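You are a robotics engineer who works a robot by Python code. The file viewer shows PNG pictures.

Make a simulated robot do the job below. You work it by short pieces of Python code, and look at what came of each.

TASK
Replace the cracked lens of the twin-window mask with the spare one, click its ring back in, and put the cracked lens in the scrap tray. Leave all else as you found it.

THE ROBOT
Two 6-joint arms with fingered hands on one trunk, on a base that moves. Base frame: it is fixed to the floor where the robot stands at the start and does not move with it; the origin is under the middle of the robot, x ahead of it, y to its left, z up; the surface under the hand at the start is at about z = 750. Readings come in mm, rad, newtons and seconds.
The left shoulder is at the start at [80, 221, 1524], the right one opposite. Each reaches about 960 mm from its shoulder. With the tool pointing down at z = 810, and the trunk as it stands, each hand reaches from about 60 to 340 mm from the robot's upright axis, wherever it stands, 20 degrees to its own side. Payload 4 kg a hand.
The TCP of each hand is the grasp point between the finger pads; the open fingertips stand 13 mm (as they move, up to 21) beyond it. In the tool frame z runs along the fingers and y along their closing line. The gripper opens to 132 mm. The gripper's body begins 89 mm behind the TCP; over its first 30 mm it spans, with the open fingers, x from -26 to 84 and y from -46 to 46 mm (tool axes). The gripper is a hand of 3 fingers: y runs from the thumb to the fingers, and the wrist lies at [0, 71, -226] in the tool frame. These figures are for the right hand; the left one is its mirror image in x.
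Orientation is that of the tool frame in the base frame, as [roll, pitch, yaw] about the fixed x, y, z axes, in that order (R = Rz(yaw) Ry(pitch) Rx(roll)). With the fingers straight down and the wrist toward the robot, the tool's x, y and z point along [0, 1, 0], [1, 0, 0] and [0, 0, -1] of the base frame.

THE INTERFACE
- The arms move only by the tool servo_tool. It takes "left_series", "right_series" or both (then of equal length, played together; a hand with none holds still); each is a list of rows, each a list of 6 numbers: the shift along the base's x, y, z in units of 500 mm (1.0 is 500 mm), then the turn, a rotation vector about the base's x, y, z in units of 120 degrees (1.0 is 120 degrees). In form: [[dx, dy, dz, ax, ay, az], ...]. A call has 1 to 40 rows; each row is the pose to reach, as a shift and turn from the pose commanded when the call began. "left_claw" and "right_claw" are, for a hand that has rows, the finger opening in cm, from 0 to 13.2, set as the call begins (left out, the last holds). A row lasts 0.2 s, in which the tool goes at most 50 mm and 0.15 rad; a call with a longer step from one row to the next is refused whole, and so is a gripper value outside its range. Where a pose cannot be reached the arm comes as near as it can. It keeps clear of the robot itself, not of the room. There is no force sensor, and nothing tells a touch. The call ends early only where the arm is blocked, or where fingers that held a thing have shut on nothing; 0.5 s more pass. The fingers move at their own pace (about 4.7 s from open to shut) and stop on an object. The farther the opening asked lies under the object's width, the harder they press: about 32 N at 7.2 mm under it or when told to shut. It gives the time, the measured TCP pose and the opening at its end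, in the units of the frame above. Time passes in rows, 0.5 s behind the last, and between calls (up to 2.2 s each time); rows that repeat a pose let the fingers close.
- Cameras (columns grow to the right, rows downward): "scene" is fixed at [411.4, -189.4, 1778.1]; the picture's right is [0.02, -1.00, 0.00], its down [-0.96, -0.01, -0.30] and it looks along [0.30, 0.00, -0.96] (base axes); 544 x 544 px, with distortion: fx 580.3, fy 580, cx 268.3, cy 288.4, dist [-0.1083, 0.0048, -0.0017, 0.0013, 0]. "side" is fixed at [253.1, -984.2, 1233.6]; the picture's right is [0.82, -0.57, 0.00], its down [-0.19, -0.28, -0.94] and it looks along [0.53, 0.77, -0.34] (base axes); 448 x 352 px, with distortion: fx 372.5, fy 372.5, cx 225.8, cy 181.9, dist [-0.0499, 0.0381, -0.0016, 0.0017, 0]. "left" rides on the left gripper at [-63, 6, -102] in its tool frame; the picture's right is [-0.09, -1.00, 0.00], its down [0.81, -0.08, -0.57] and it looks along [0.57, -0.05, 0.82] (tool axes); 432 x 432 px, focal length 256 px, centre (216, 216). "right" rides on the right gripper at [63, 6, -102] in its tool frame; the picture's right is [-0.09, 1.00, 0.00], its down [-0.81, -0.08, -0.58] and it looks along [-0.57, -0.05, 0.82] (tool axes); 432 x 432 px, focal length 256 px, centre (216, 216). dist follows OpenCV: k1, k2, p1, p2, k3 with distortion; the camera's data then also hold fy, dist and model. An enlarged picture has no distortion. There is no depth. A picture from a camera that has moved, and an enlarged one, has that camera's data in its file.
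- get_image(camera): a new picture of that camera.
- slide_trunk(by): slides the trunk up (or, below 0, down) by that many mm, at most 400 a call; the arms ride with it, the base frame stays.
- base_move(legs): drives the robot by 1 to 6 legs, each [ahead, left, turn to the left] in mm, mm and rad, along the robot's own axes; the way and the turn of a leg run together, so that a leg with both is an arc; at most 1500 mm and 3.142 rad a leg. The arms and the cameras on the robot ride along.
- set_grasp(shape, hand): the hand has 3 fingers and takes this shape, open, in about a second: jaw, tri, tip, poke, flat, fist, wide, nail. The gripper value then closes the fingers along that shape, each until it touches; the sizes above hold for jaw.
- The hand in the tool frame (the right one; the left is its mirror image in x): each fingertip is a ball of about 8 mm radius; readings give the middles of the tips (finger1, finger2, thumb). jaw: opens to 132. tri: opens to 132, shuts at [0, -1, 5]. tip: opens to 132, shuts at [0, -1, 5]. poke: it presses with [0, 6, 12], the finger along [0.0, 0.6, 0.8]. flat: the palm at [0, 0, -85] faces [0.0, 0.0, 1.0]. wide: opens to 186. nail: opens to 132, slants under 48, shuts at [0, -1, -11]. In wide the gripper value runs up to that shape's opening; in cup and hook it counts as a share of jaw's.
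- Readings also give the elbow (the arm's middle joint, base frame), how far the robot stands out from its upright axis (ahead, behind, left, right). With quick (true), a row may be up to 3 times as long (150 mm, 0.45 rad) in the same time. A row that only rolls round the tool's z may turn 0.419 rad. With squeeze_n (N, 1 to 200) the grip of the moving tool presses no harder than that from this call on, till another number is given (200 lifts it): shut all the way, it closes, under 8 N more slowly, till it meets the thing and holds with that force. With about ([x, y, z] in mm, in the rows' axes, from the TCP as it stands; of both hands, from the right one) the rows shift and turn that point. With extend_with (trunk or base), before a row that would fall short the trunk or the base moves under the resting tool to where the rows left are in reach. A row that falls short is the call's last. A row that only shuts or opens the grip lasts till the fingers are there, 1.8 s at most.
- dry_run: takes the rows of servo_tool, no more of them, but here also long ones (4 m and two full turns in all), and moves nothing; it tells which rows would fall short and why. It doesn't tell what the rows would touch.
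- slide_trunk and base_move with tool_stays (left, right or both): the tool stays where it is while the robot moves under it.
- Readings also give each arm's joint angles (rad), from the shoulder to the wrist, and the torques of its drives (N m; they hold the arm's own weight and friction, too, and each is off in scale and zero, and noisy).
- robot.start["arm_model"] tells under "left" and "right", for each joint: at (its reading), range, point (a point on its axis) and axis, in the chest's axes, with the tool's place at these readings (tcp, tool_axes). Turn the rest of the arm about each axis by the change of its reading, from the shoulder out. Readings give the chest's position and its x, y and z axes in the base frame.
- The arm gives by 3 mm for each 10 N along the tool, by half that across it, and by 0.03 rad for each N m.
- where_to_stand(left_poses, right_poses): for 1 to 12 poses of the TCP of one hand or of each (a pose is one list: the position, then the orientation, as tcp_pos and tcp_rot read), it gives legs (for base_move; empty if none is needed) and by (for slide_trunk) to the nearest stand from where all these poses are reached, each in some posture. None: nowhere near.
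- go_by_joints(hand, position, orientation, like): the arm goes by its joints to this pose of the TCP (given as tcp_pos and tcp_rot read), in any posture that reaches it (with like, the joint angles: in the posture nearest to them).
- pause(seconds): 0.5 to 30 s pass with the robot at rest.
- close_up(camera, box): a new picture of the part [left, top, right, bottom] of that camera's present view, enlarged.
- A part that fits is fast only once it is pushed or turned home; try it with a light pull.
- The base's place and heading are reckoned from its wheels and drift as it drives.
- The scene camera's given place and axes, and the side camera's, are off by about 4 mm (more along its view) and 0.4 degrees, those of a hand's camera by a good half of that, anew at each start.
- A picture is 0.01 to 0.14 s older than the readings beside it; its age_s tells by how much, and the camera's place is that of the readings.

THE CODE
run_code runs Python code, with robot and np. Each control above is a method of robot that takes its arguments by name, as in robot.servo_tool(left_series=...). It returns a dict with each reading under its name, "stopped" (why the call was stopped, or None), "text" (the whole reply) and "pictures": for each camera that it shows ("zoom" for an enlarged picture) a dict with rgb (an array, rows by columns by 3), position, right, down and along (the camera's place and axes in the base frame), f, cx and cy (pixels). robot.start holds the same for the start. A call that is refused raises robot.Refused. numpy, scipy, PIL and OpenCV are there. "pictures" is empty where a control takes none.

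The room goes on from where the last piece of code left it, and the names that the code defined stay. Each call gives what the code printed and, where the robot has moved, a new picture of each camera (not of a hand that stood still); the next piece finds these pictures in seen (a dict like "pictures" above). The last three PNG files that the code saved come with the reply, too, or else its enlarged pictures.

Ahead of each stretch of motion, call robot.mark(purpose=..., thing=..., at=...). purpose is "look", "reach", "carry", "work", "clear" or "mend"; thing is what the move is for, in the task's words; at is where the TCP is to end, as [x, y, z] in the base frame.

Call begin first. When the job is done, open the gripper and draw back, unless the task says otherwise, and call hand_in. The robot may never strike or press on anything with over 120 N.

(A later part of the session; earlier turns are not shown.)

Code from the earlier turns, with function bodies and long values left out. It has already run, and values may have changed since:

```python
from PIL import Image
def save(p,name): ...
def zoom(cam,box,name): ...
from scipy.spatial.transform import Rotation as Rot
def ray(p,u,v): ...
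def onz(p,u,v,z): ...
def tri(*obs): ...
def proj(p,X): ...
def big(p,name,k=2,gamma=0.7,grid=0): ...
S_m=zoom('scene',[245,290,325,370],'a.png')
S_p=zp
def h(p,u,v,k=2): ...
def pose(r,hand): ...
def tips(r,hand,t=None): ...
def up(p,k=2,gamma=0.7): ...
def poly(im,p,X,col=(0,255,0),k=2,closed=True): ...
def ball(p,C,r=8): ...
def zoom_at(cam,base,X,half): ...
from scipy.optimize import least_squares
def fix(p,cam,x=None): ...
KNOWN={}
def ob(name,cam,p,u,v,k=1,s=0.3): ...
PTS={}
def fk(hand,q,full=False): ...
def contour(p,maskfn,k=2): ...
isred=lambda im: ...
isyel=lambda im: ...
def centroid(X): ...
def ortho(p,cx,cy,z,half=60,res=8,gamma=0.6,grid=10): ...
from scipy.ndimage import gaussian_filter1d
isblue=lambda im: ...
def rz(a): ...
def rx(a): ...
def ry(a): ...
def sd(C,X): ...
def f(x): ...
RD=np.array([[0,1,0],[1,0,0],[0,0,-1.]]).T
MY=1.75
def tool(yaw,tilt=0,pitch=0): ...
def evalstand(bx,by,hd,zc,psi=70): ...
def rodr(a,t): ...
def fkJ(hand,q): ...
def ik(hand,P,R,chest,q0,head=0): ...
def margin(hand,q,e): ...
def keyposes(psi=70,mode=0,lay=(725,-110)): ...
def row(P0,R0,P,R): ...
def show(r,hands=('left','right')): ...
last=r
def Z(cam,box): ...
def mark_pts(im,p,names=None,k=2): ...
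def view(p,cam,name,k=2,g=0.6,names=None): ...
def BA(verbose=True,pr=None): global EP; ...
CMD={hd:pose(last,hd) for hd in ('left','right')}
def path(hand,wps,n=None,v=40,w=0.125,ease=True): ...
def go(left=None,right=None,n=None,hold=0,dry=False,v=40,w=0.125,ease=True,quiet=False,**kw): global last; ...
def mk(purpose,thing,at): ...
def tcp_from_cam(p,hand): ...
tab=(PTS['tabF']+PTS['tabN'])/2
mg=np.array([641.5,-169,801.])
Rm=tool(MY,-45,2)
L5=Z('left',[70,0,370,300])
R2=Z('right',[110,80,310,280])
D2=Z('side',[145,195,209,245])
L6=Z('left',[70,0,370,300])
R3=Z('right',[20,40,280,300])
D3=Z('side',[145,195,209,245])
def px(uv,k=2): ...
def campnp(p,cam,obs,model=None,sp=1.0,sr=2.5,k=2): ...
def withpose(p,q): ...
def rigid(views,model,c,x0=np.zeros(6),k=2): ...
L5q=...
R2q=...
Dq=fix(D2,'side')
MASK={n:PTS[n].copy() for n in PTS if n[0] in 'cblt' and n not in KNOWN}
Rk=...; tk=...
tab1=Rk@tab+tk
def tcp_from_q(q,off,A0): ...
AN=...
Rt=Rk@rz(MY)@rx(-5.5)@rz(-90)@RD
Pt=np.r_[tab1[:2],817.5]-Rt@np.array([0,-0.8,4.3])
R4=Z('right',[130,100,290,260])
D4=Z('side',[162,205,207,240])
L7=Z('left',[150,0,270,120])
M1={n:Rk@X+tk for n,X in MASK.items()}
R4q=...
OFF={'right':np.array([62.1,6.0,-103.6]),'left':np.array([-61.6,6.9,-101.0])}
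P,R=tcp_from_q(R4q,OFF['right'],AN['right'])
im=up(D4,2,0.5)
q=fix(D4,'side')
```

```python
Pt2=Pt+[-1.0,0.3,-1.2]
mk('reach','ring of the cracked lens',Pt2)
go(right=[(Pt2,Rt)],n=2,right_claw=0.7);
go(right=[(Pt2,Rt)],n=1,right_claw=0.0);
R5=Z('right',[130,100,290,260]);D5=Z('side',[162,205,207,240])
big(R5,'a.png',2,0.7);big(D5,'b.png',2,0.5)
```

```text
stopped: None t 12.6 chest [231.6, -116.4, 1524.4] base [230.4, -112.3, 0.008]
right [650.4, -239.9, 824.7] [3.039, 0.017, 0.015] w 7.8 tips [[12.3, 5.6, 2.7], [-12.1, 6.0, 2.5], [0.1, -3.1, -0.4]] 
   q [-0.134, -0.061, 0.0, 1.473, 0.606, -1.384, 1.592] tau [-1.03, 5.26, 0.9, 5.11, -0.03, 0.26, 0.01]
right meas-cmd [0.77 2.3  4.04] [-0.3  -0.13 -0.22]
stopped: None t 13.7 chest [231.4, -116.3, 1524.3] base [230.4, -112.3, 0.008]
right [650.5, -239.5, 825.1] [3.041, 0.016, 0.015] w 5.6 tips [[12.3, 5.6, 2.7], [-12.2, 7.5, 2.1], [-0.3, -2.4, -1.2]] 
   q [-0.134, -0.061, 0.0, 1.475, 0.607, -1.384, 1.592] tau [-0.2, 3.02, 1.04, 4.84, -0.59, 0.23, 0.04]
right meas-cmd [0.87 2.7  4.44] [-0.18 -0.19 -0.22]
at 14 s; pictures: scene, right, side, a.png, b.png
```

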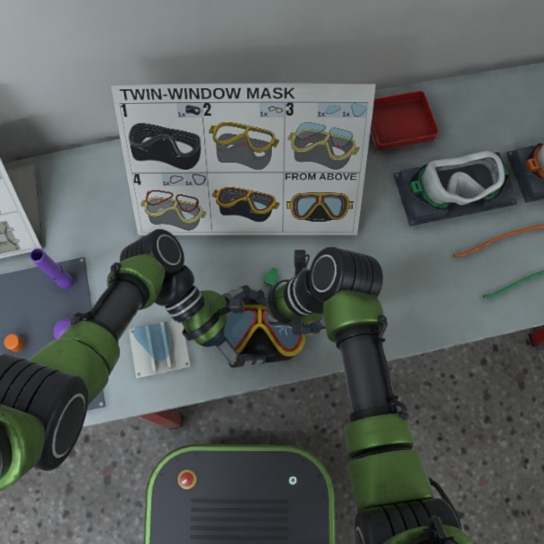

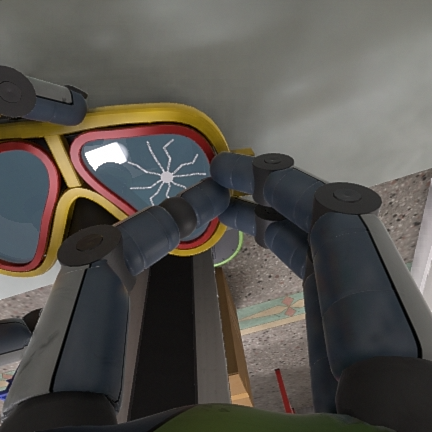

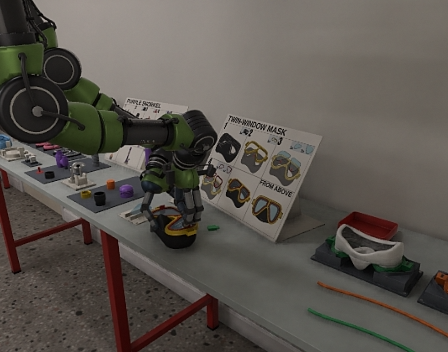

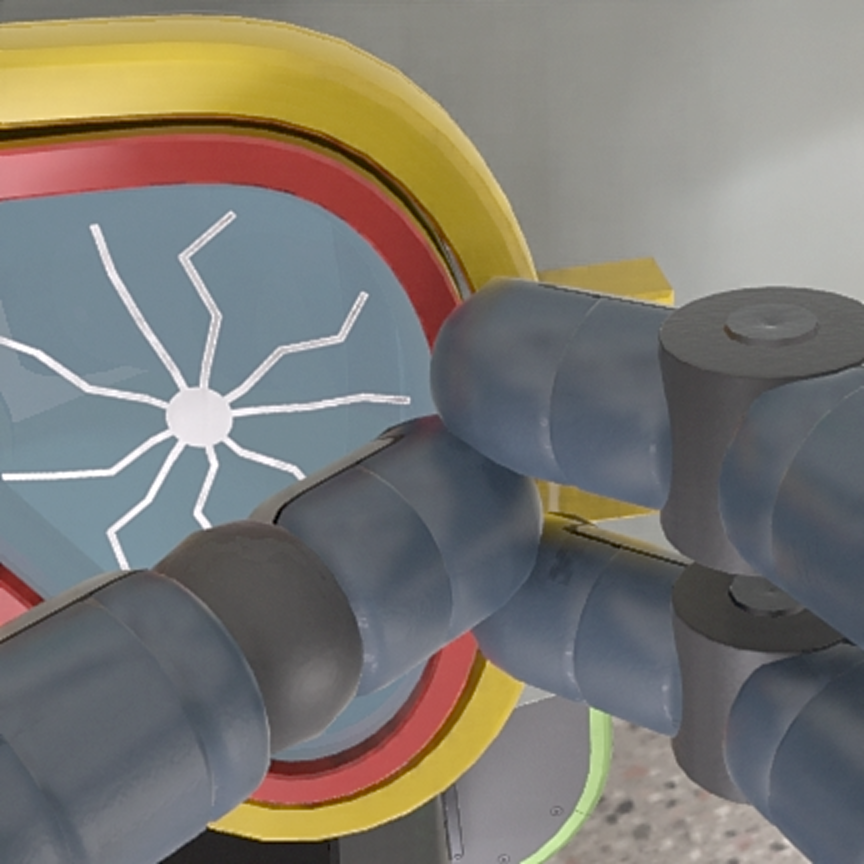

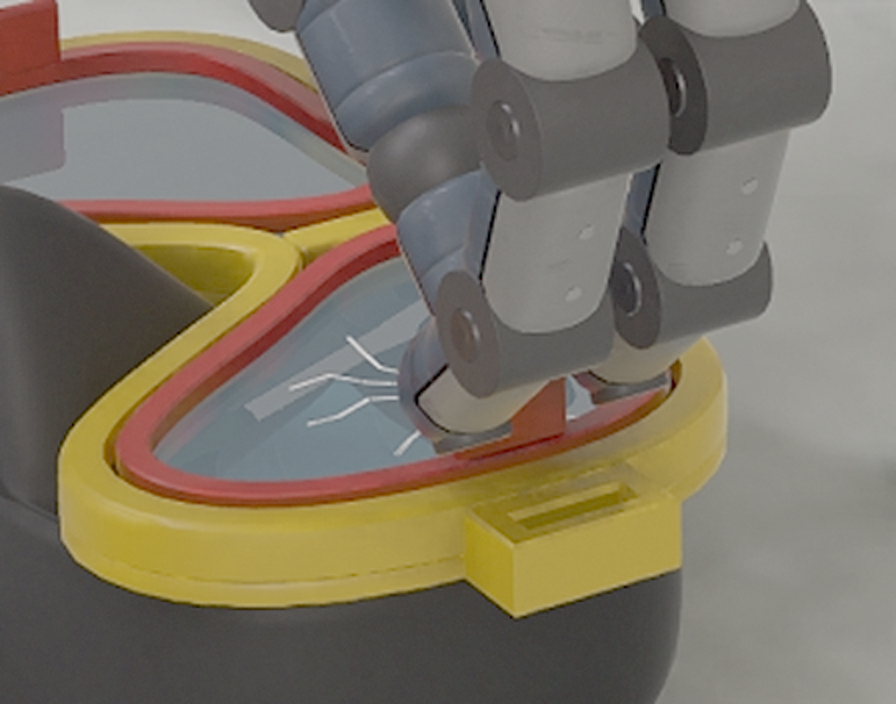

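```python
WR=[(Pt2+[0,-3,22],Rt),(np.array([665,-285,880.]),tool(-98))]
mk('clear','ring of the cracked lens',WR[-1][0])
go(right=WR,n=5,right_claw=6.0);
S6=Z('scene',[200,275,320,395]);D6=Z('side',[138,198,210,254]);L8=Z('left',[70,0,370,300])
big(S6,'a.png',2,0.7);big(D6,'b.png',2,0.5);big(L8,'c.png',2,0.6)
```

```text
stopped: None t 15.5 chest [232.1, -117.0, 1524.0] base [230.4, -112.3, 0.008]
right [665.1, -285.2, 879.4] [3.14, -0.001, -0.146] w 59.4 tips [[12.1, 38.1, 5.4], [-12.2, 38.2, 5.1], [-0.5, -39.5, 4.3]] 
   q [0.056, -0.099, 0.0, 1.662, 0.693, -1.503, 1.635] tau [-1.45, 6.35, 0.48, 7.69, 0.43, 0.17, 0.1]
right meas-cmd [ 0.1 -0.2 -0.6] [-0.1  -0.04 -0.37]
at 15 s; pictures: scene, right, side, a.png, b.png, c.png
```

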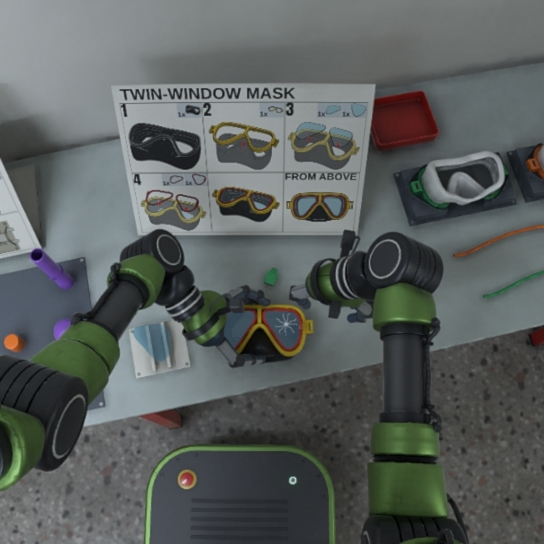

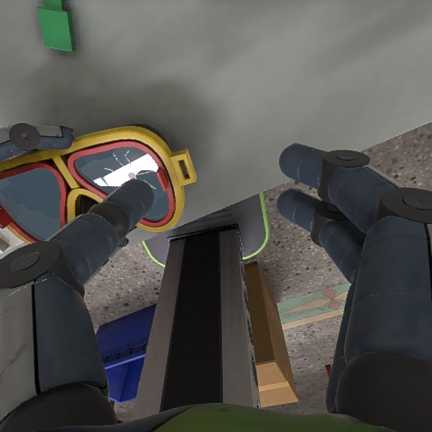

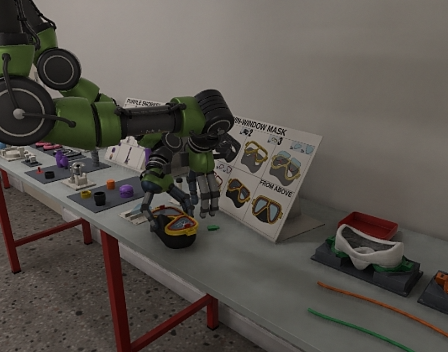

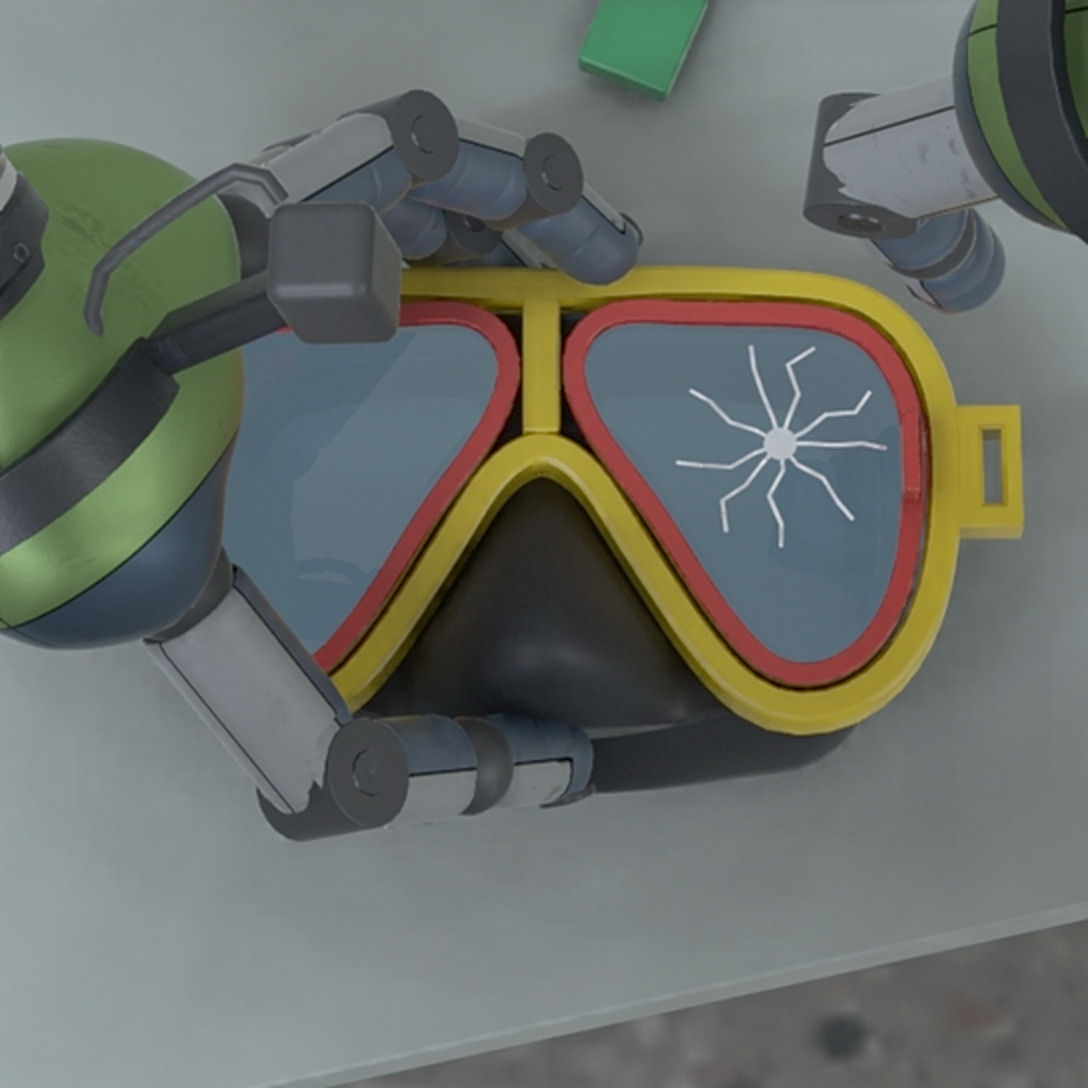

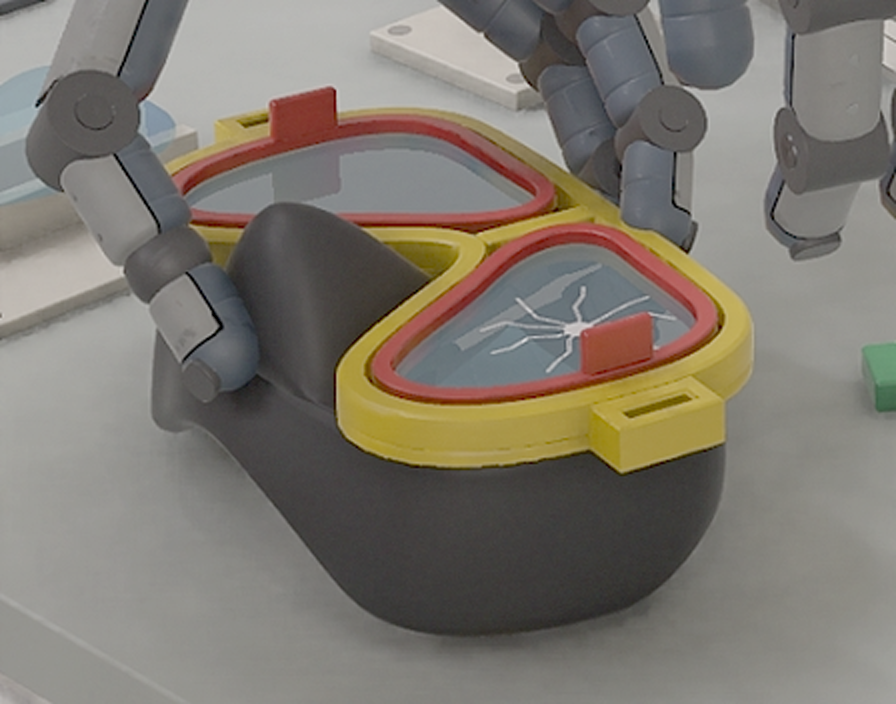

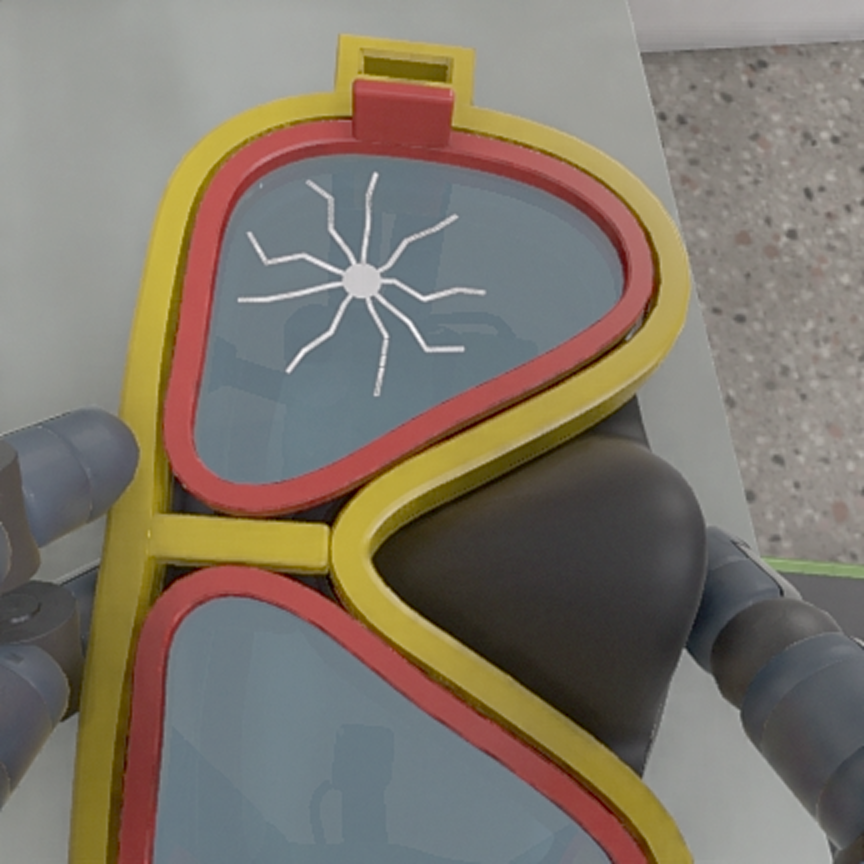

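```python
Sf=fix(S_m,'scene');cs=contour(S_m,isred)
ringO=np.array([onz(Sf,u,v,807.3) for u,v in gaussian_filter1d(cs[0],5,axis=0,mode='wrap')[::3]])
ringI=np.array([onz(Sf,u,v,807.3) for u,v in gaussian_filter1d(cs[1],5,axis=0,mode='wrap')[::3]])
rc=np.r_[centroid(ringO),805.45];MASK['rc']=rc;rc1=Rk@rc+tk;print(rc,rc1)
ptop=PTS['ptop'].copy();PSI=60
def lpose(c,dz,psi):   # left TCP that puts the right lens's middle at c, raised by dz, turned by psi
    return np.r_[c[:2],rc1[2]+dz]+rz(psi)@(mg-rc1),rz(psi)@Rm
def mpt(X,c,dz,psi): return np.r_[c[:2],rc1[2]+dz]+rz(psi)@(X-rc1)
lugc=(M1['lugF']+M1['lugN'])/2+[0,5.5,0]
Rr=tool(-180+PSI+1.1)
def rlug(dz,up=0): return mpt(lugc,ptop,dz,PSI)+[0,0,10.8+up]-Rr@np.array([0,-55,4.3]),Rr
print(lpose(ptop,26,PSI)[0],rlug(26)[0],mpt(lugc,ptop,26,PSI))
WL=[lpose(rc1+[0,6,0],28,3),lpose(np.array([690,-130]),88,30),lpose(np.array([750,-20]),100,52),lpose(ptop,95,PSI)]
WR=[(np.array([675,-290,892.]),tool(-104)),(np.array([700,-250,905.]),tool(-112)),(np.array([745,-150,905.]),Rr)]
go(WL,WR,dry=True,v=28);
sv=dict(CMD)
go(WL+[lpose(ptop,26,PSI),lpose(ptop,10,PSI),lpose(ptop,9,PSI)],WR+[rlug(26),rlug(10),(np.array([780,33,845.]),Rr),(np.array([780,33,834.]),Rr)],dry=True,v=28);
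```

```text
[ 646.52 -214.48  805.45] [ 650.44 -213.94  805.3 ]
[731.09  50.91 827.  ] [786.35 -33.57 847.47] [812.93  14.58 832.37]
left 14 margins [0.22 0.27 0.24 0.24 0.26 0.29 0.32 0.34 0.36 0.39 0.41 0.43 0.44 0.44] q [ 0.26 -0.09  0.    1.49  1.01 -1.57  0.4 ]
right 14 margins [0.5  0.51 0.54 0.57 0.62 0.67 0.71 0.74 0.77 0.8  0.81 0.77 0.75 0.74] q [-0.29  0.1   0.    1.5   0.52 -1.12  2.26]
every row is in reach
left fingertips at the last pose, as now bent (base frame): [[766.0, 88.0, 899.0], [748.0, 92.0, 883.0], [709.0, 8.0, 894.0]]
right fingertips at the last pose, as now bent (base frame): [[738.0, -188.0, 900.0], [717.0, -177.0, 900.0], [764.0, -115.0, 901.0]]
left 19 margins [0.2  0.29 0.25 0.24 0.25 0.27 0.3  0.32 0.34 0.37 0.39 0.41 0.41 0.45 0.48 0.53 0.56 0.58 0.59] q [ 0.26  0.01  0.    1.11  1.03 -1.42  0.16]
right 19 margins [0.5  0.52 0.55 0.62 0.69 0.75 0.8  0.78 0.72 0.68 0.66 0.65 0.53 0.39 0.35 0.28 0.24 0.18 0.14] q [-0.61  0.57  0.    0.59  0.54 -0.58  2.33]
every row is in reach
left fingertips at the last pose, as now bent (base frame): [[766.0, 88.0, 813.0], [748.0, 92.0, 797.0], [709.0, 8.0, 808.0]]
right fingertips at the last pose, as now bent (base frame): [[773.0, -5.0, 829.0], [752.0, 6.0, 829.0], [799.0, 68.0, 830.0]]
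at 15 s; pictures: scene, side
```

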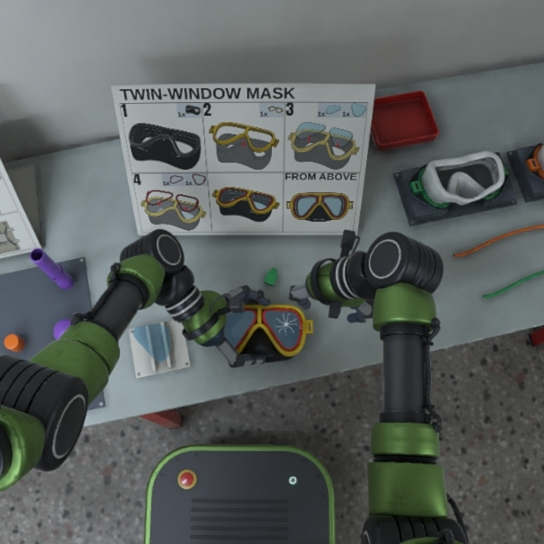

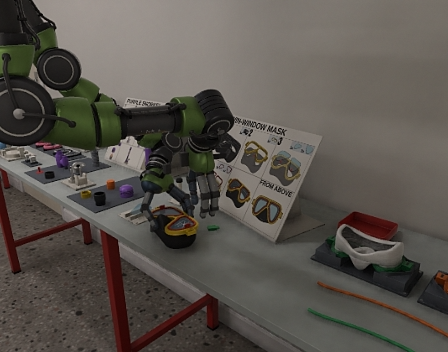

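```python
WR=[(np.array([680,-305,895.]),tool(-104)),(np.array([700,-280,905.]),tool(-112)),(np.array([745,-150,905.]),Rr)]
n=15
PL,RL=path('left',WL,n,28);PR,RR=path('right',WR,n,28)
g=np.array([[x,y,z] for x in np.linspace(592,690,8) for y in np.linspace(-265,-78,16) for z in (750,785,820)])
m1=[];m2=[]
for i in range(n):
    X=(g-mg)@(RL[i]@Rm.T).T+PL[i]
    th=PR[i]+np.array([[0,-55,4],[0,-70,-40],[0,-40,-90]])@RR[i].T
    m1.append(np.linalg.norm(X[:,None]-th[None],axis=2).min())
    near=np.linalg.norm(X[:,:2]-ptop[:2],axis=1)<30
    m2.append(X[near,2].min()-ptop[2] if near.any() else 99)
print(np.array(m1),np.array(m2))
if min(m1)>25 and min(m2)>10:
    mk('carry','twin-window mask',WL[-1][0])
    go(WL,WR,n=n,v=28,right_claw=9.3)
    S7=Z('scene',[95,190,225,320]);D7=Z('side',[140,135,230,205]);L9=Z('left',[70,0,370,300])
    big(S7,'a.png',2,0.7);big(D7,'b.png',2,0.5);view(L9,'left','c.png',names=['ptop','ps1','ps2','ps3','ps4'])
```

```text
[53.53 45.67 35.36 27.23 24.49 30.97 38.44 43.34 45.95 44.2  41.38 44.5  51.15 56.34 58.23] [99.   99.   99.   99.   99.   99.   99.   99.   99.   99.   21.24 20.69 18.67 16.95 16.31]
at 15 s; pictures: none, as the robot has not moved
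```

```python
WR=[(np.array([680,-315,902.]),tool(-104)),(np.array([700,-290,908.]),tool(-112)),(np.array([745,-150,905.]),Rr)]
mk('carry','twin-window mask',WL[-1][0])
go(WL,WR,n=15,v=28,right_claw=9.3)
S7=Z('scene',[95,190,225,320]);D7=Z('side',[140,135,230,205]);L9=Z('left',[70,0,370,300])
big(S7,'a.png',2,0.7);big(D7,'b.png',2,0.5);view(L9,'left','c.png',names=['ptop','ps1','ps2','ps3','ps4'])
```

```text
stopped: None t 19.0 chest [232.2, -115.0, 1523.5] base [230.4, -112.3, 0.008]
left [731.8, 53.2, 894.7] [-3.114, 0.787, 2.642] w 78.6 tips [[-12.0, 49.4, 5.1], [11.9, 45.0, 5.4], [0.7, -48.1, 3.4]] 
   q [0.269, -0.103, 0.0, 1.51, 1.005, -1.566, 0.391] tau [-1.94, 6.53, 0.72, 7.86, 0.67, -0.03, -0.14]
right [746.6, -148.7, 904.6] [3.135, -0.001, -0.504] w 93.5 tips [[11.7, 54.8, 4.8], [-12.7, 54.1, 5.0], [0.5, -54.7, 4.2]] 
   q [-0.302, 0.103, 0.0, 1.508, 0.51, -1.124, 2.271] tau [-1.4, 10.37, 0.58, 8.71, 0.35, 0.37, 0.14]
left meas-cmd [ 0.71  2.29 -1.3 ] [ 0.22 -0.22 -0.08]
right meas-cmd [ 1.6  1.3 -0.4] [-0.36  0.13  0.02]
at 19 s; pictures: scene, right, left, side, a.png, b.png, c.png
```

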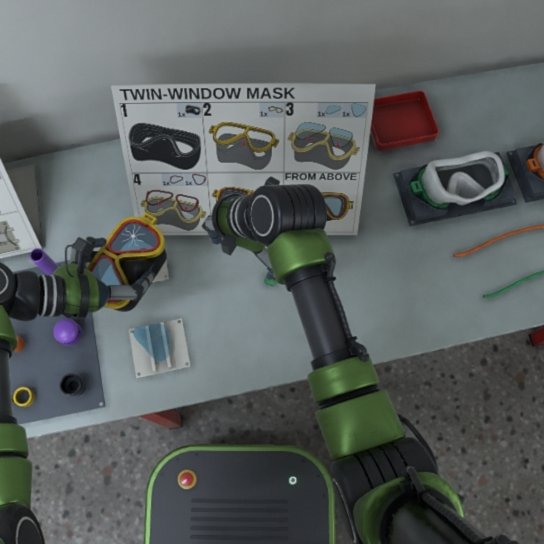

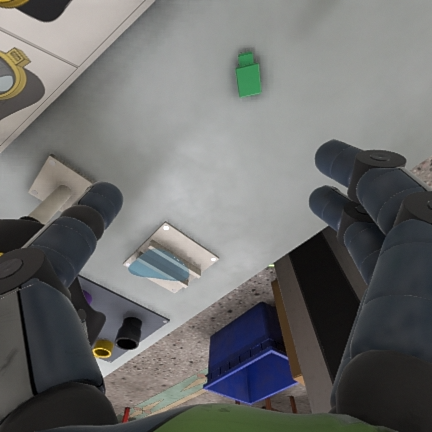

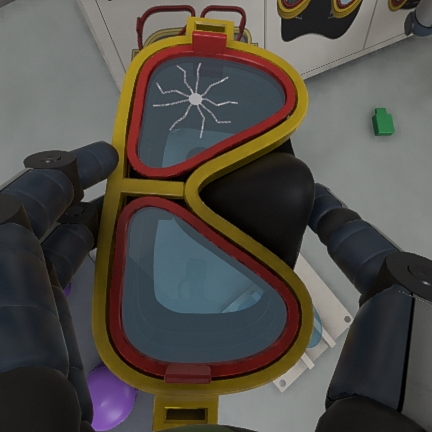

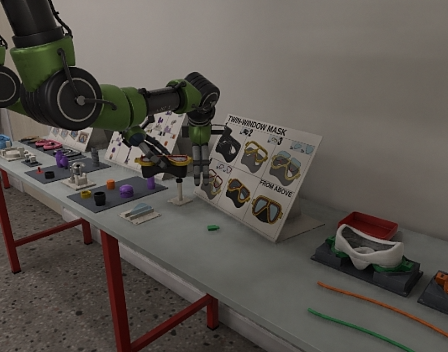

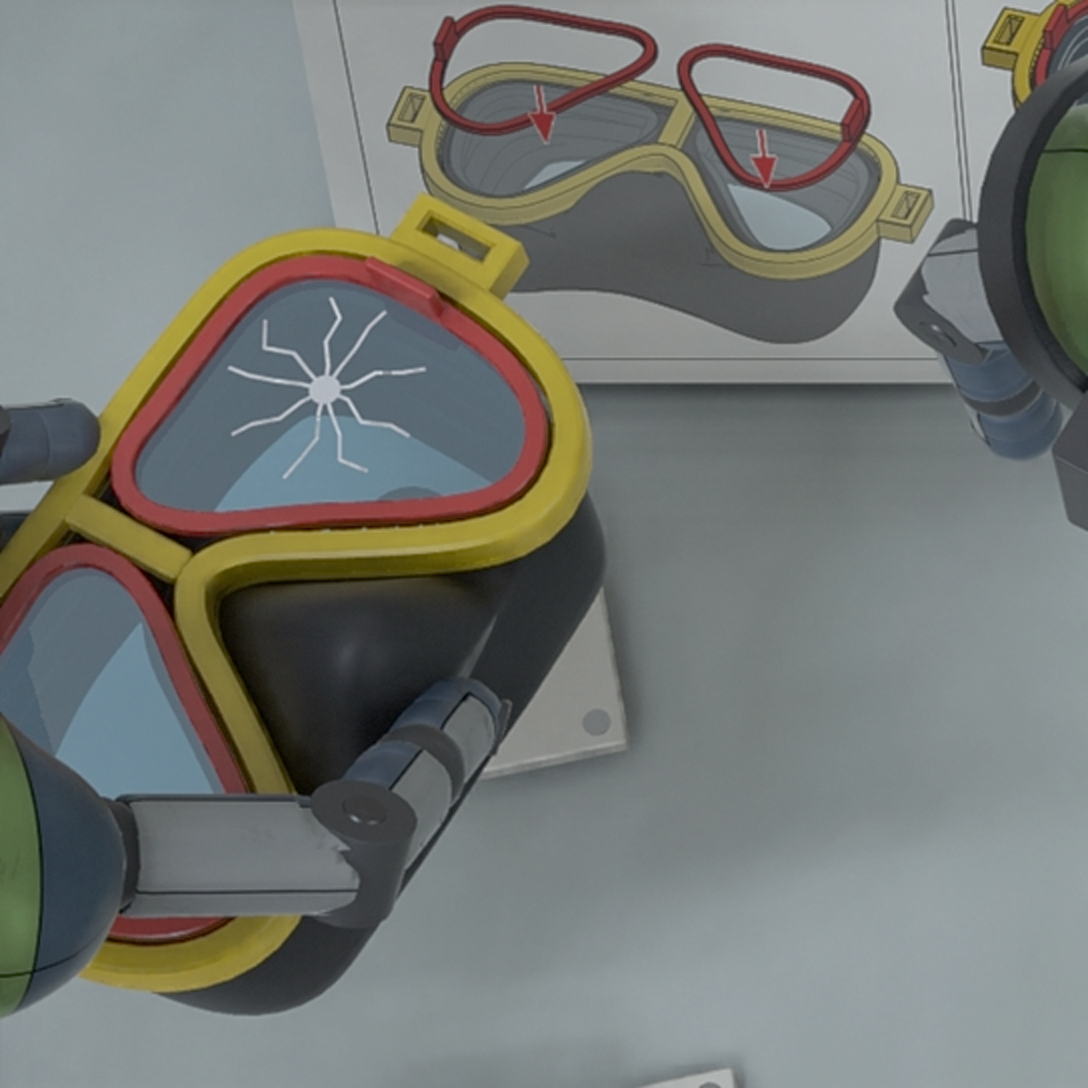

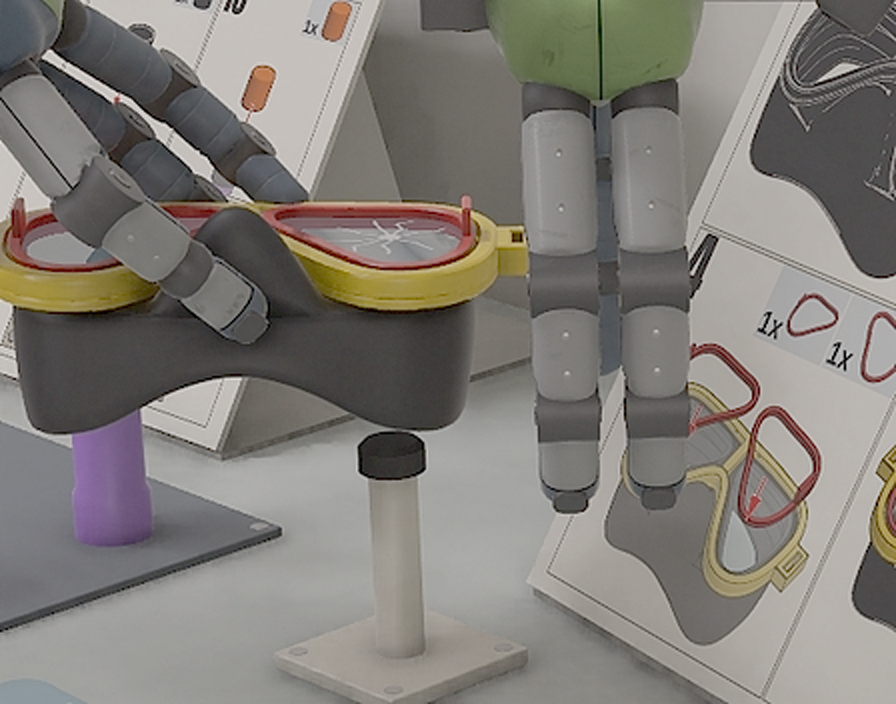

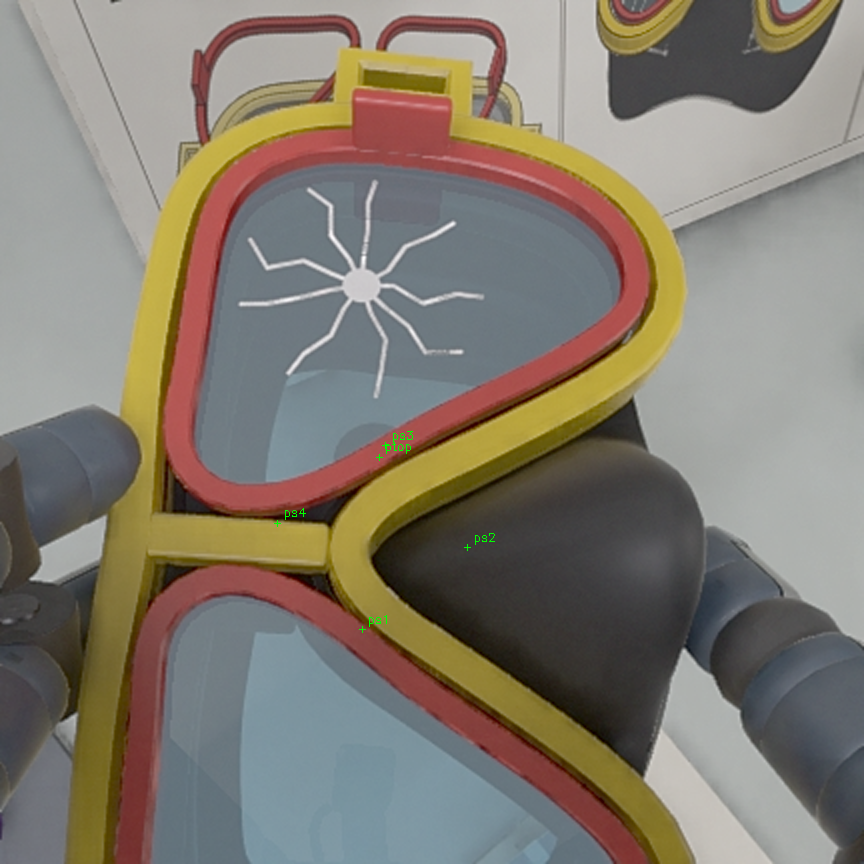

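```python
vS={'crack':(324,388),'c1':(228,367),'c2':(265,319),'c3':(331,297),'c4':(386,311),'c5':(426,369),'c6':(410,436),'c7':(368,471),'c8':(283,478),'c9':(231,435),'lugF':(424,194),'lugN':(522,243),'brF':(76,509),'brN':(183,567)}
vL={'crack':(361,285),'c1':(239,304),'c2':(249,239),'c3':(307,187),'c4':(375,181),'c5':(455,223),'c6':(484,297),'c7':(463,352),'c8':(376,398),'c9':(287,375),'brF':(150,534),'brN':(327,544),'lugF':(339,47),'lugN':(471,62)}
vD={'crack':(392,236),'tabN':(467,201),'ltN':(18,202)}
Rk2,tk2=rigid([(fix(S7,'scene'),vS),(fix(L9,'left'),vL),(fix(D7,'side'),vD)],MASK,rc,np.r_[128,250,95,0,0,60.])
print(Rk2@rc+tk2,Rot.from_matrix(Rk2).as_euler('xyz',degrees=True))
Rk2b,tk2b=rigid([(fix(S7,'scene'),vS),(fix(D7,'side'),vD)],MASK,rc,np.r_[128,250,95,0,0,60.])
print(Rk2b@rc+tk2b,Rot.from_matrix(Rk2b).as_euler('xyz',degrees=True))
Rk2c,tk2c=rigid([(fix(L9,'left'),vL)],MASK,rc,np.r_[128,250,95,0,0,60.])
print(Rk2c@rc+tk2c,Rot.from_matrix(Rk2c).as_euler('xyz',degrees=True))
X=np.array([MASK['c%d'%i] for i in range(1,10)]);nrm=np.linalg.svd(X-X.mean(0))[2][2];nrm*=np.sign(nrm[2]);print('normal0',nrm.round(4).tolist(),'now',(Rk2@nrm).round(4).tolist())
print('post top',tri((fix(D7,'side'),*px((391,443))),(fix(S_p,'scene'),207,170)))
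```

```text
rigid [127.71 251.36  91.24  -0.28   5.25  59.34] rms 0.7678983995819564
[774.22  36.88 896.69] [ 2.26  4.49 59.47]
rigid [127.38 250.33  93.15  -0.73   5.29  59.34] rms 0.5271217257924573
[773.89  35.85 898.6 ] [ 1.9   4.73 59.45]
rigid [126.16 252.26  92.44   0.8    2.69  59.62] rms 0.12148774377266804
[772.68  37.78 897.89] [ 1.94  1.85 59.66]
normal0 [-0.0118, 0.0005, 0.9999] now [0.0673, 0.0375, 0.997]
post top (array([774.88,  36.05, 828.51]), [0.42, 0.42])
at 19 s; pictures: none, as the robot has not moved
```

```python
D8=Z('side',[157,145,202,180])
im=up(D8,2,0.5);q=fix(D8,'side')
rt=ringO+[0,0,1.2]
poly(im,q,rt@Rk2c.T+tk2c,(0,255,0));poly(im,q,rt@Rk2b.T+tk2b,(0,255,255))
Image.fromarray(im).save('a.png')
im=up(S7,2,0.6);q=fix(S7,'scene')
poly(im,q,ringO@Rk2c.T+tk2c,(0,255,0));poly(im,q,ringO@Rk2b.T+tk2b,(0,255,255))
Image.fromarray(im[150:650,50:650].repeat(2,0).repeat(2,1)).save('b.png')
```

```text
at 19 s; pictures: a.png, b.png
```

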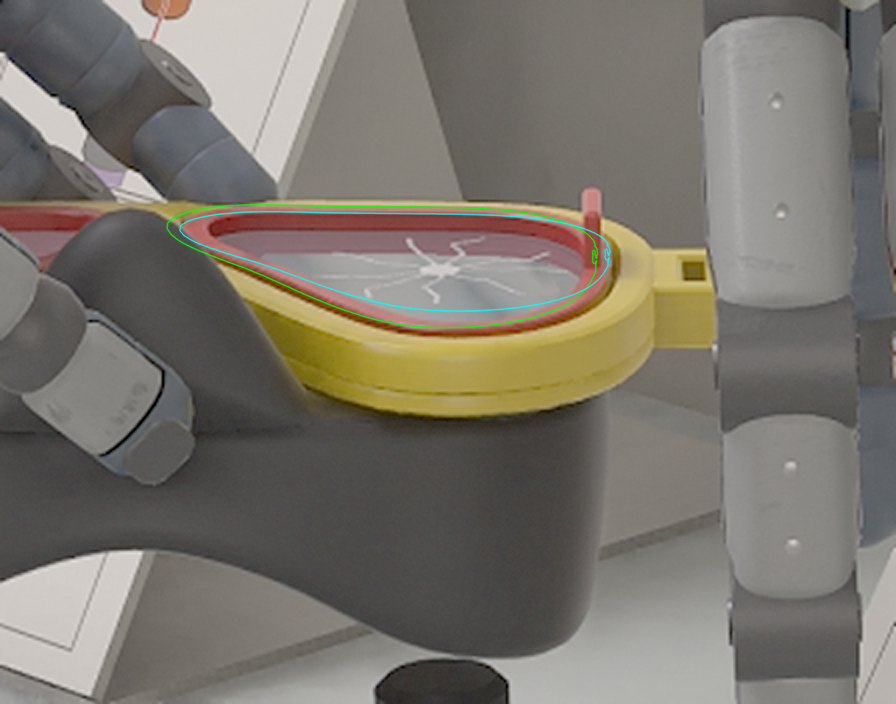

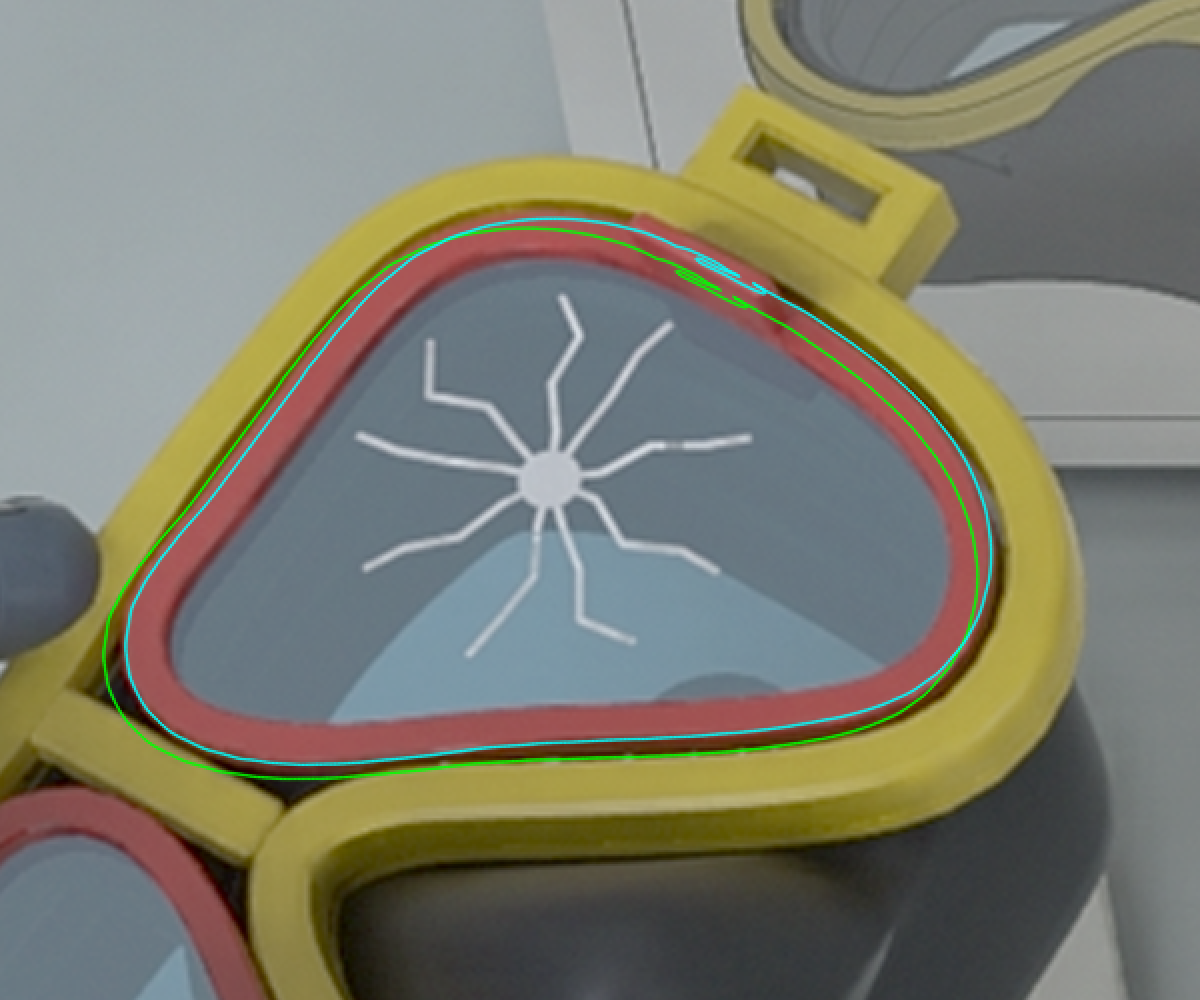

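```python
cnow=np.array([774.2,35.9,898.0]);Rnow=Rk2c
Rlev=rz(59.6)@ry(0.68)      # model -> level pose at the post
dR=Rlev@Rnow.T
PL0,RL0=CMD['left']
def lp2(z,dxy=(0,0)): return np.r_[ptop[:2]+dxy,z]+dR@(PL0-cnow),dR@RL0
def mp2(X,z): return np.r_[ptop[:2],z]+Rlev@(X-rc)
lug0=(MASK['lugF']+MASK['lugN'])/2+[-2.5,5.3,0]
Rr=tool(-180+59.6+MY)
def rl2(z,up=0): return mp2(lug0,z)+[0,0,8.5+up]-Rr@np.array([0.3,-54.9,4.3]),Rr
WL=[lp2(875),lp2(833.5),lp2(833.4)];WR=[(rl2(833.5,35)[0]+[0,-22,0],Rr),rl2(833.5,4)]
print(lp2(833.5)[0],rl2(833.5,4)[0])
go(WL,WR,n=10,dry=True)
mk('carry','twin-window mask',WL[-1][0])
go(WL,WR,n=10)
D9=Z('side',[145,155,215,210]);L10=Z('left',[70,0,370,300]);R6=Z('right',[0,90,250,340])
big(R6,'a.png',2,0.7);big(D9,'b.png',2,0.5);view(L10,'left','c.png',names=['ptop'])
```

```text
[731.49  51.2  829.81] [785.38 -35.49 851.32]
left 10 margins [0.45 0.47 0.49 0.51 0.52 0.53 0.55 0.56 0.57 0.58] q [ 0.26 -0.03  0.    1.21  1.03 -1.43  0.17]
right 10 margins [0.73 0.72 0.7  0.68 0.68 0.67 0.66 0.61 0.53 0.5 ] q [-0.48  0.39  0.    0.95  0.52 -0.8   2.3 ]
every row is in reach
left fingertips at the last pose, as now bent (base frame): [[766.0, 89.0, 835.0], [749.0, 92.0, 817.0], [709.0, 8.0, 826.0]]
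right fingertips at the last pose, as now bent (base frame): [[770.0, -88.0, 847.0], [749.0, -76.0, 846.0], [812.0, 13.0, 847.0]]
stopped: None t 21.6 chest [232.8, -114.3, 1523.8] base [230.4, -112.3, 0.008]
left [730.2, 50.9, 828.4] [3.14, 0.824, 2.622] w 78.6 tips [[-12.0, 49.4, 5.1], [11.9, 45.0, 5.4], [0.7, -48.1, 3.4]] 
   q [0.271, -0.042, 0.0, 1.225, 1.033, -1.433, 0.164] tau [-2.34, 8.32, 0.61, 6.18, 0.69, -0.33, -0.1]
right [785.9, -33.0, 850.9] [3.135, -0.001, -0.504] w 93.5 tips [[11.7, 54.8, 4.8], [-12.7, 54.1, 5.0], [0.5, -54.7, 4.2]] 
   q [-0.497, 0.386, 0.0, 0.963, 0.496, -0.799, 2.325] tau [-1.04, 15.1, 0.87, 7.77, 0.31, 0.42, 0.03]
left meas-cmd [-1.29 -0.3  -1.31] [ 0.17 -0.38  0.01]
right meas-cmd [ 0.52  2.49 -0.42] [-0.36  0.13 -0.23]
at 22 s; pictures: scene, right, left, side, a.png, b.png, c.png
```

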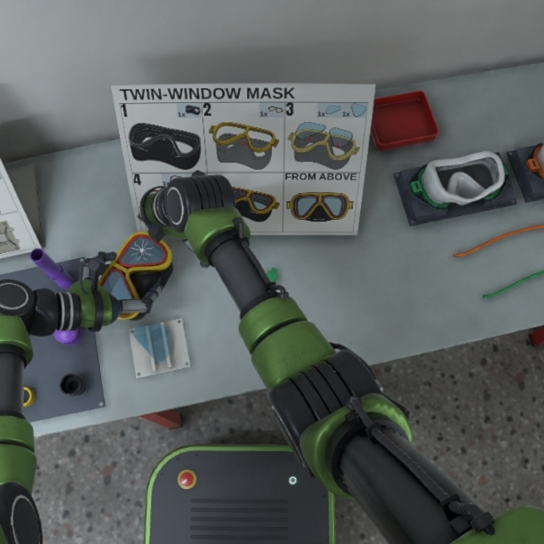

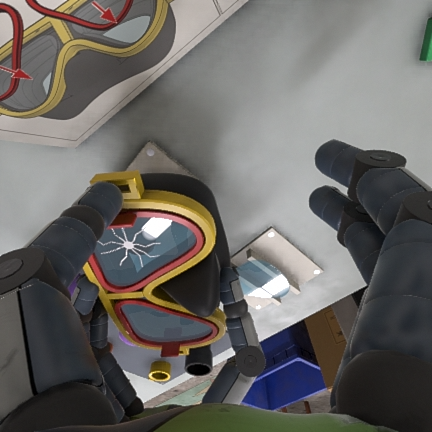

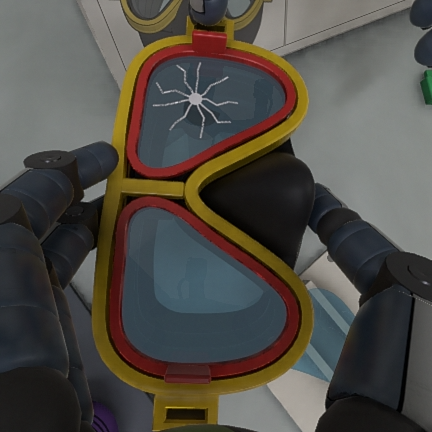

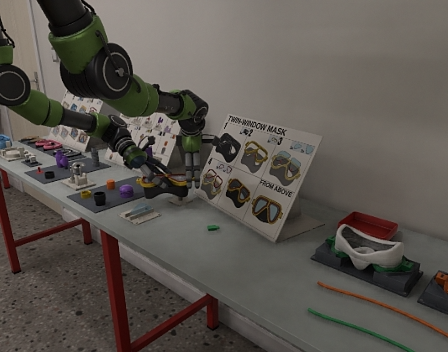

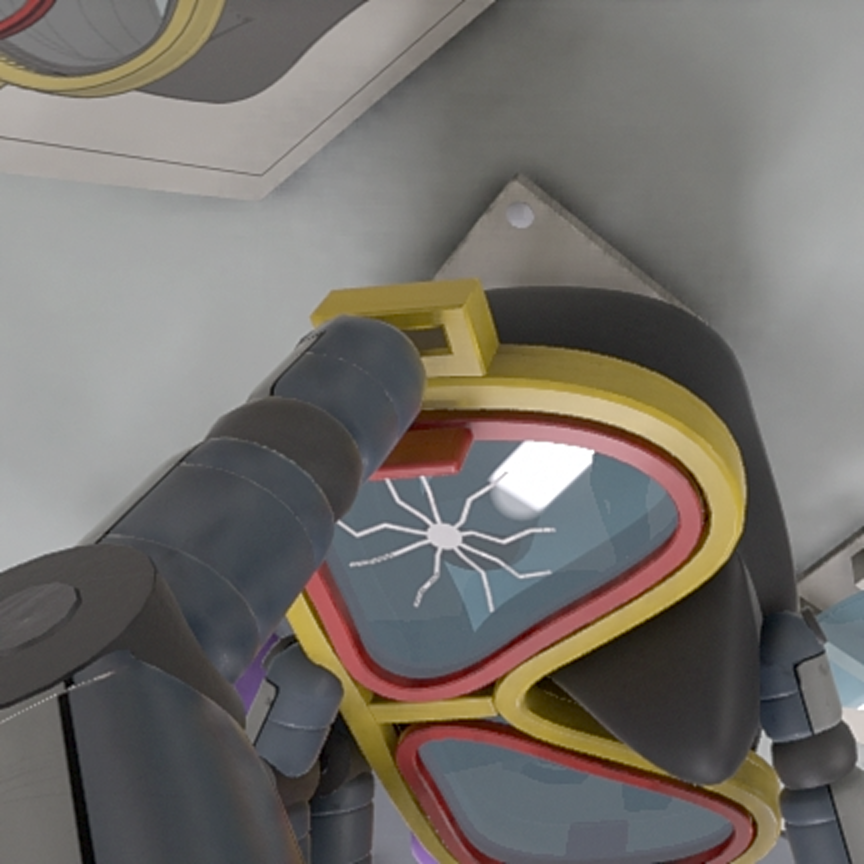

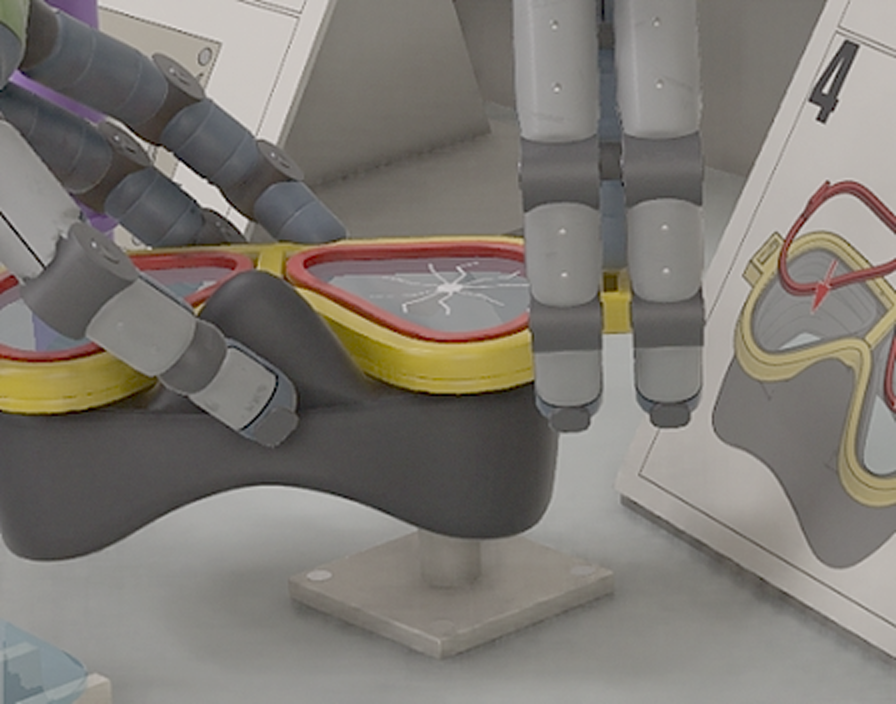

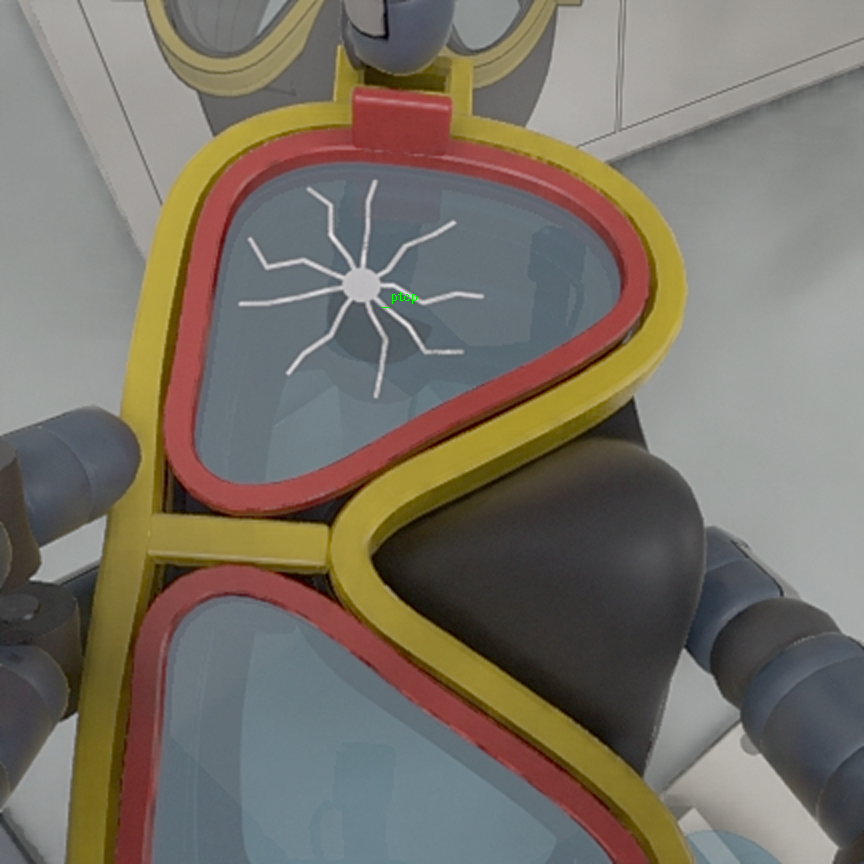

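```python
dRr=np.array([-0.6,-2.0,0])
WL=[lp2(832.5,(0.8,0)),lp2(829,(0.8,0)),lp2(825,(0.8,0))]
WR=[(rl2(832.5)[0]+dRr,Rr),(rl2(825)[0]+dRr,Rr)]
zs=[833,832,830.5,829,827.5,826,825]
def rows_go(left=None,right=None,**kw):
    global last
    args={}
    for hd,W in (('left',left),('right',right)):
        if W: args[hd+'_series']=[[float(a) for a in row(*CMD[hd],p,r)] for p,r in W]
    r=robot.servo_tool(**args,**kw);last=r
    hs=[hd for hd,W in (('left',left),('right',right)) if W]
    for hd,W in (('left',left),('right',right)):
        if W: CMD[hd]=(np.array(W[-1][0],float),W[-1][1])
    show(r,hs)
    for hd in hs:
        p,R=pose(r,hd);print(hd,'meas-cmd',p-CMD[hd][0],np.degrees(Rot.from_matrix(R@CMD[hd][1].T).as_rotvec()))
    if r['stopped']: print(r['text'])
mk('work','cracked lens and its ring',lp2(825)[0])
rows_go([lp2(z,(0.8,0)) for z in zs],[(rl2(z,2 if z==833 else 0)[0]+dRr,Rr) for z in zs])
D9=Z('side',[145,155,215,210]);L10=Z('left',[70,0,370,300]);R6=Z('right',[0,90,250,340])
big(R6,'a.png',2,0.7);big(D9,'b.png',2,0.5);view(L10,'left','c.png',names=['ptop'])
```

```text
stopped: None t 23.7 chest [233.0, -114.2, 1523.7] base [230.4, -112.3, 0.008]
left [732.3, 52.0, 820.3] [3.14, 0.824, 2.622] w 78.2 tips [[-12.0, 49.4, 5.1], [11.9, 45.0, 5.4], [0.7, -48.1, 3.4]] 
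   q [0.272, -0.026, 0.0, 1.178, 1.035, -1.419, 0.138] tau [-1.73, 7.62, 0.82, 6.43, 0.6, -0.33, -0.26]
right [785.5, -36.2, 838.1] [3.137, -0.002, -0.501] w 93.6 tips [[11.7, 54.8, 4.8], [-12.7, 54.1, 5.0], [0.1, -56.3, 3.1]] 
   q [-0.494, 0.4, 0.0, 0.901, 0.524, -0.759, 2.285] tau [-0.68, 14.38, 0.36, 7.72, 0.21, 0.4, 0.08]
left meas-cmd [ 0.01  0.8  -1.01] [ 0.17 -0.38  0.01]
right meas-cmd [ 0.72  1.29 -0.72] [-0.29  0.03 -0.06]
at 24 s; pictures: scene, right, left, side, a.png, b.png, c.png
```

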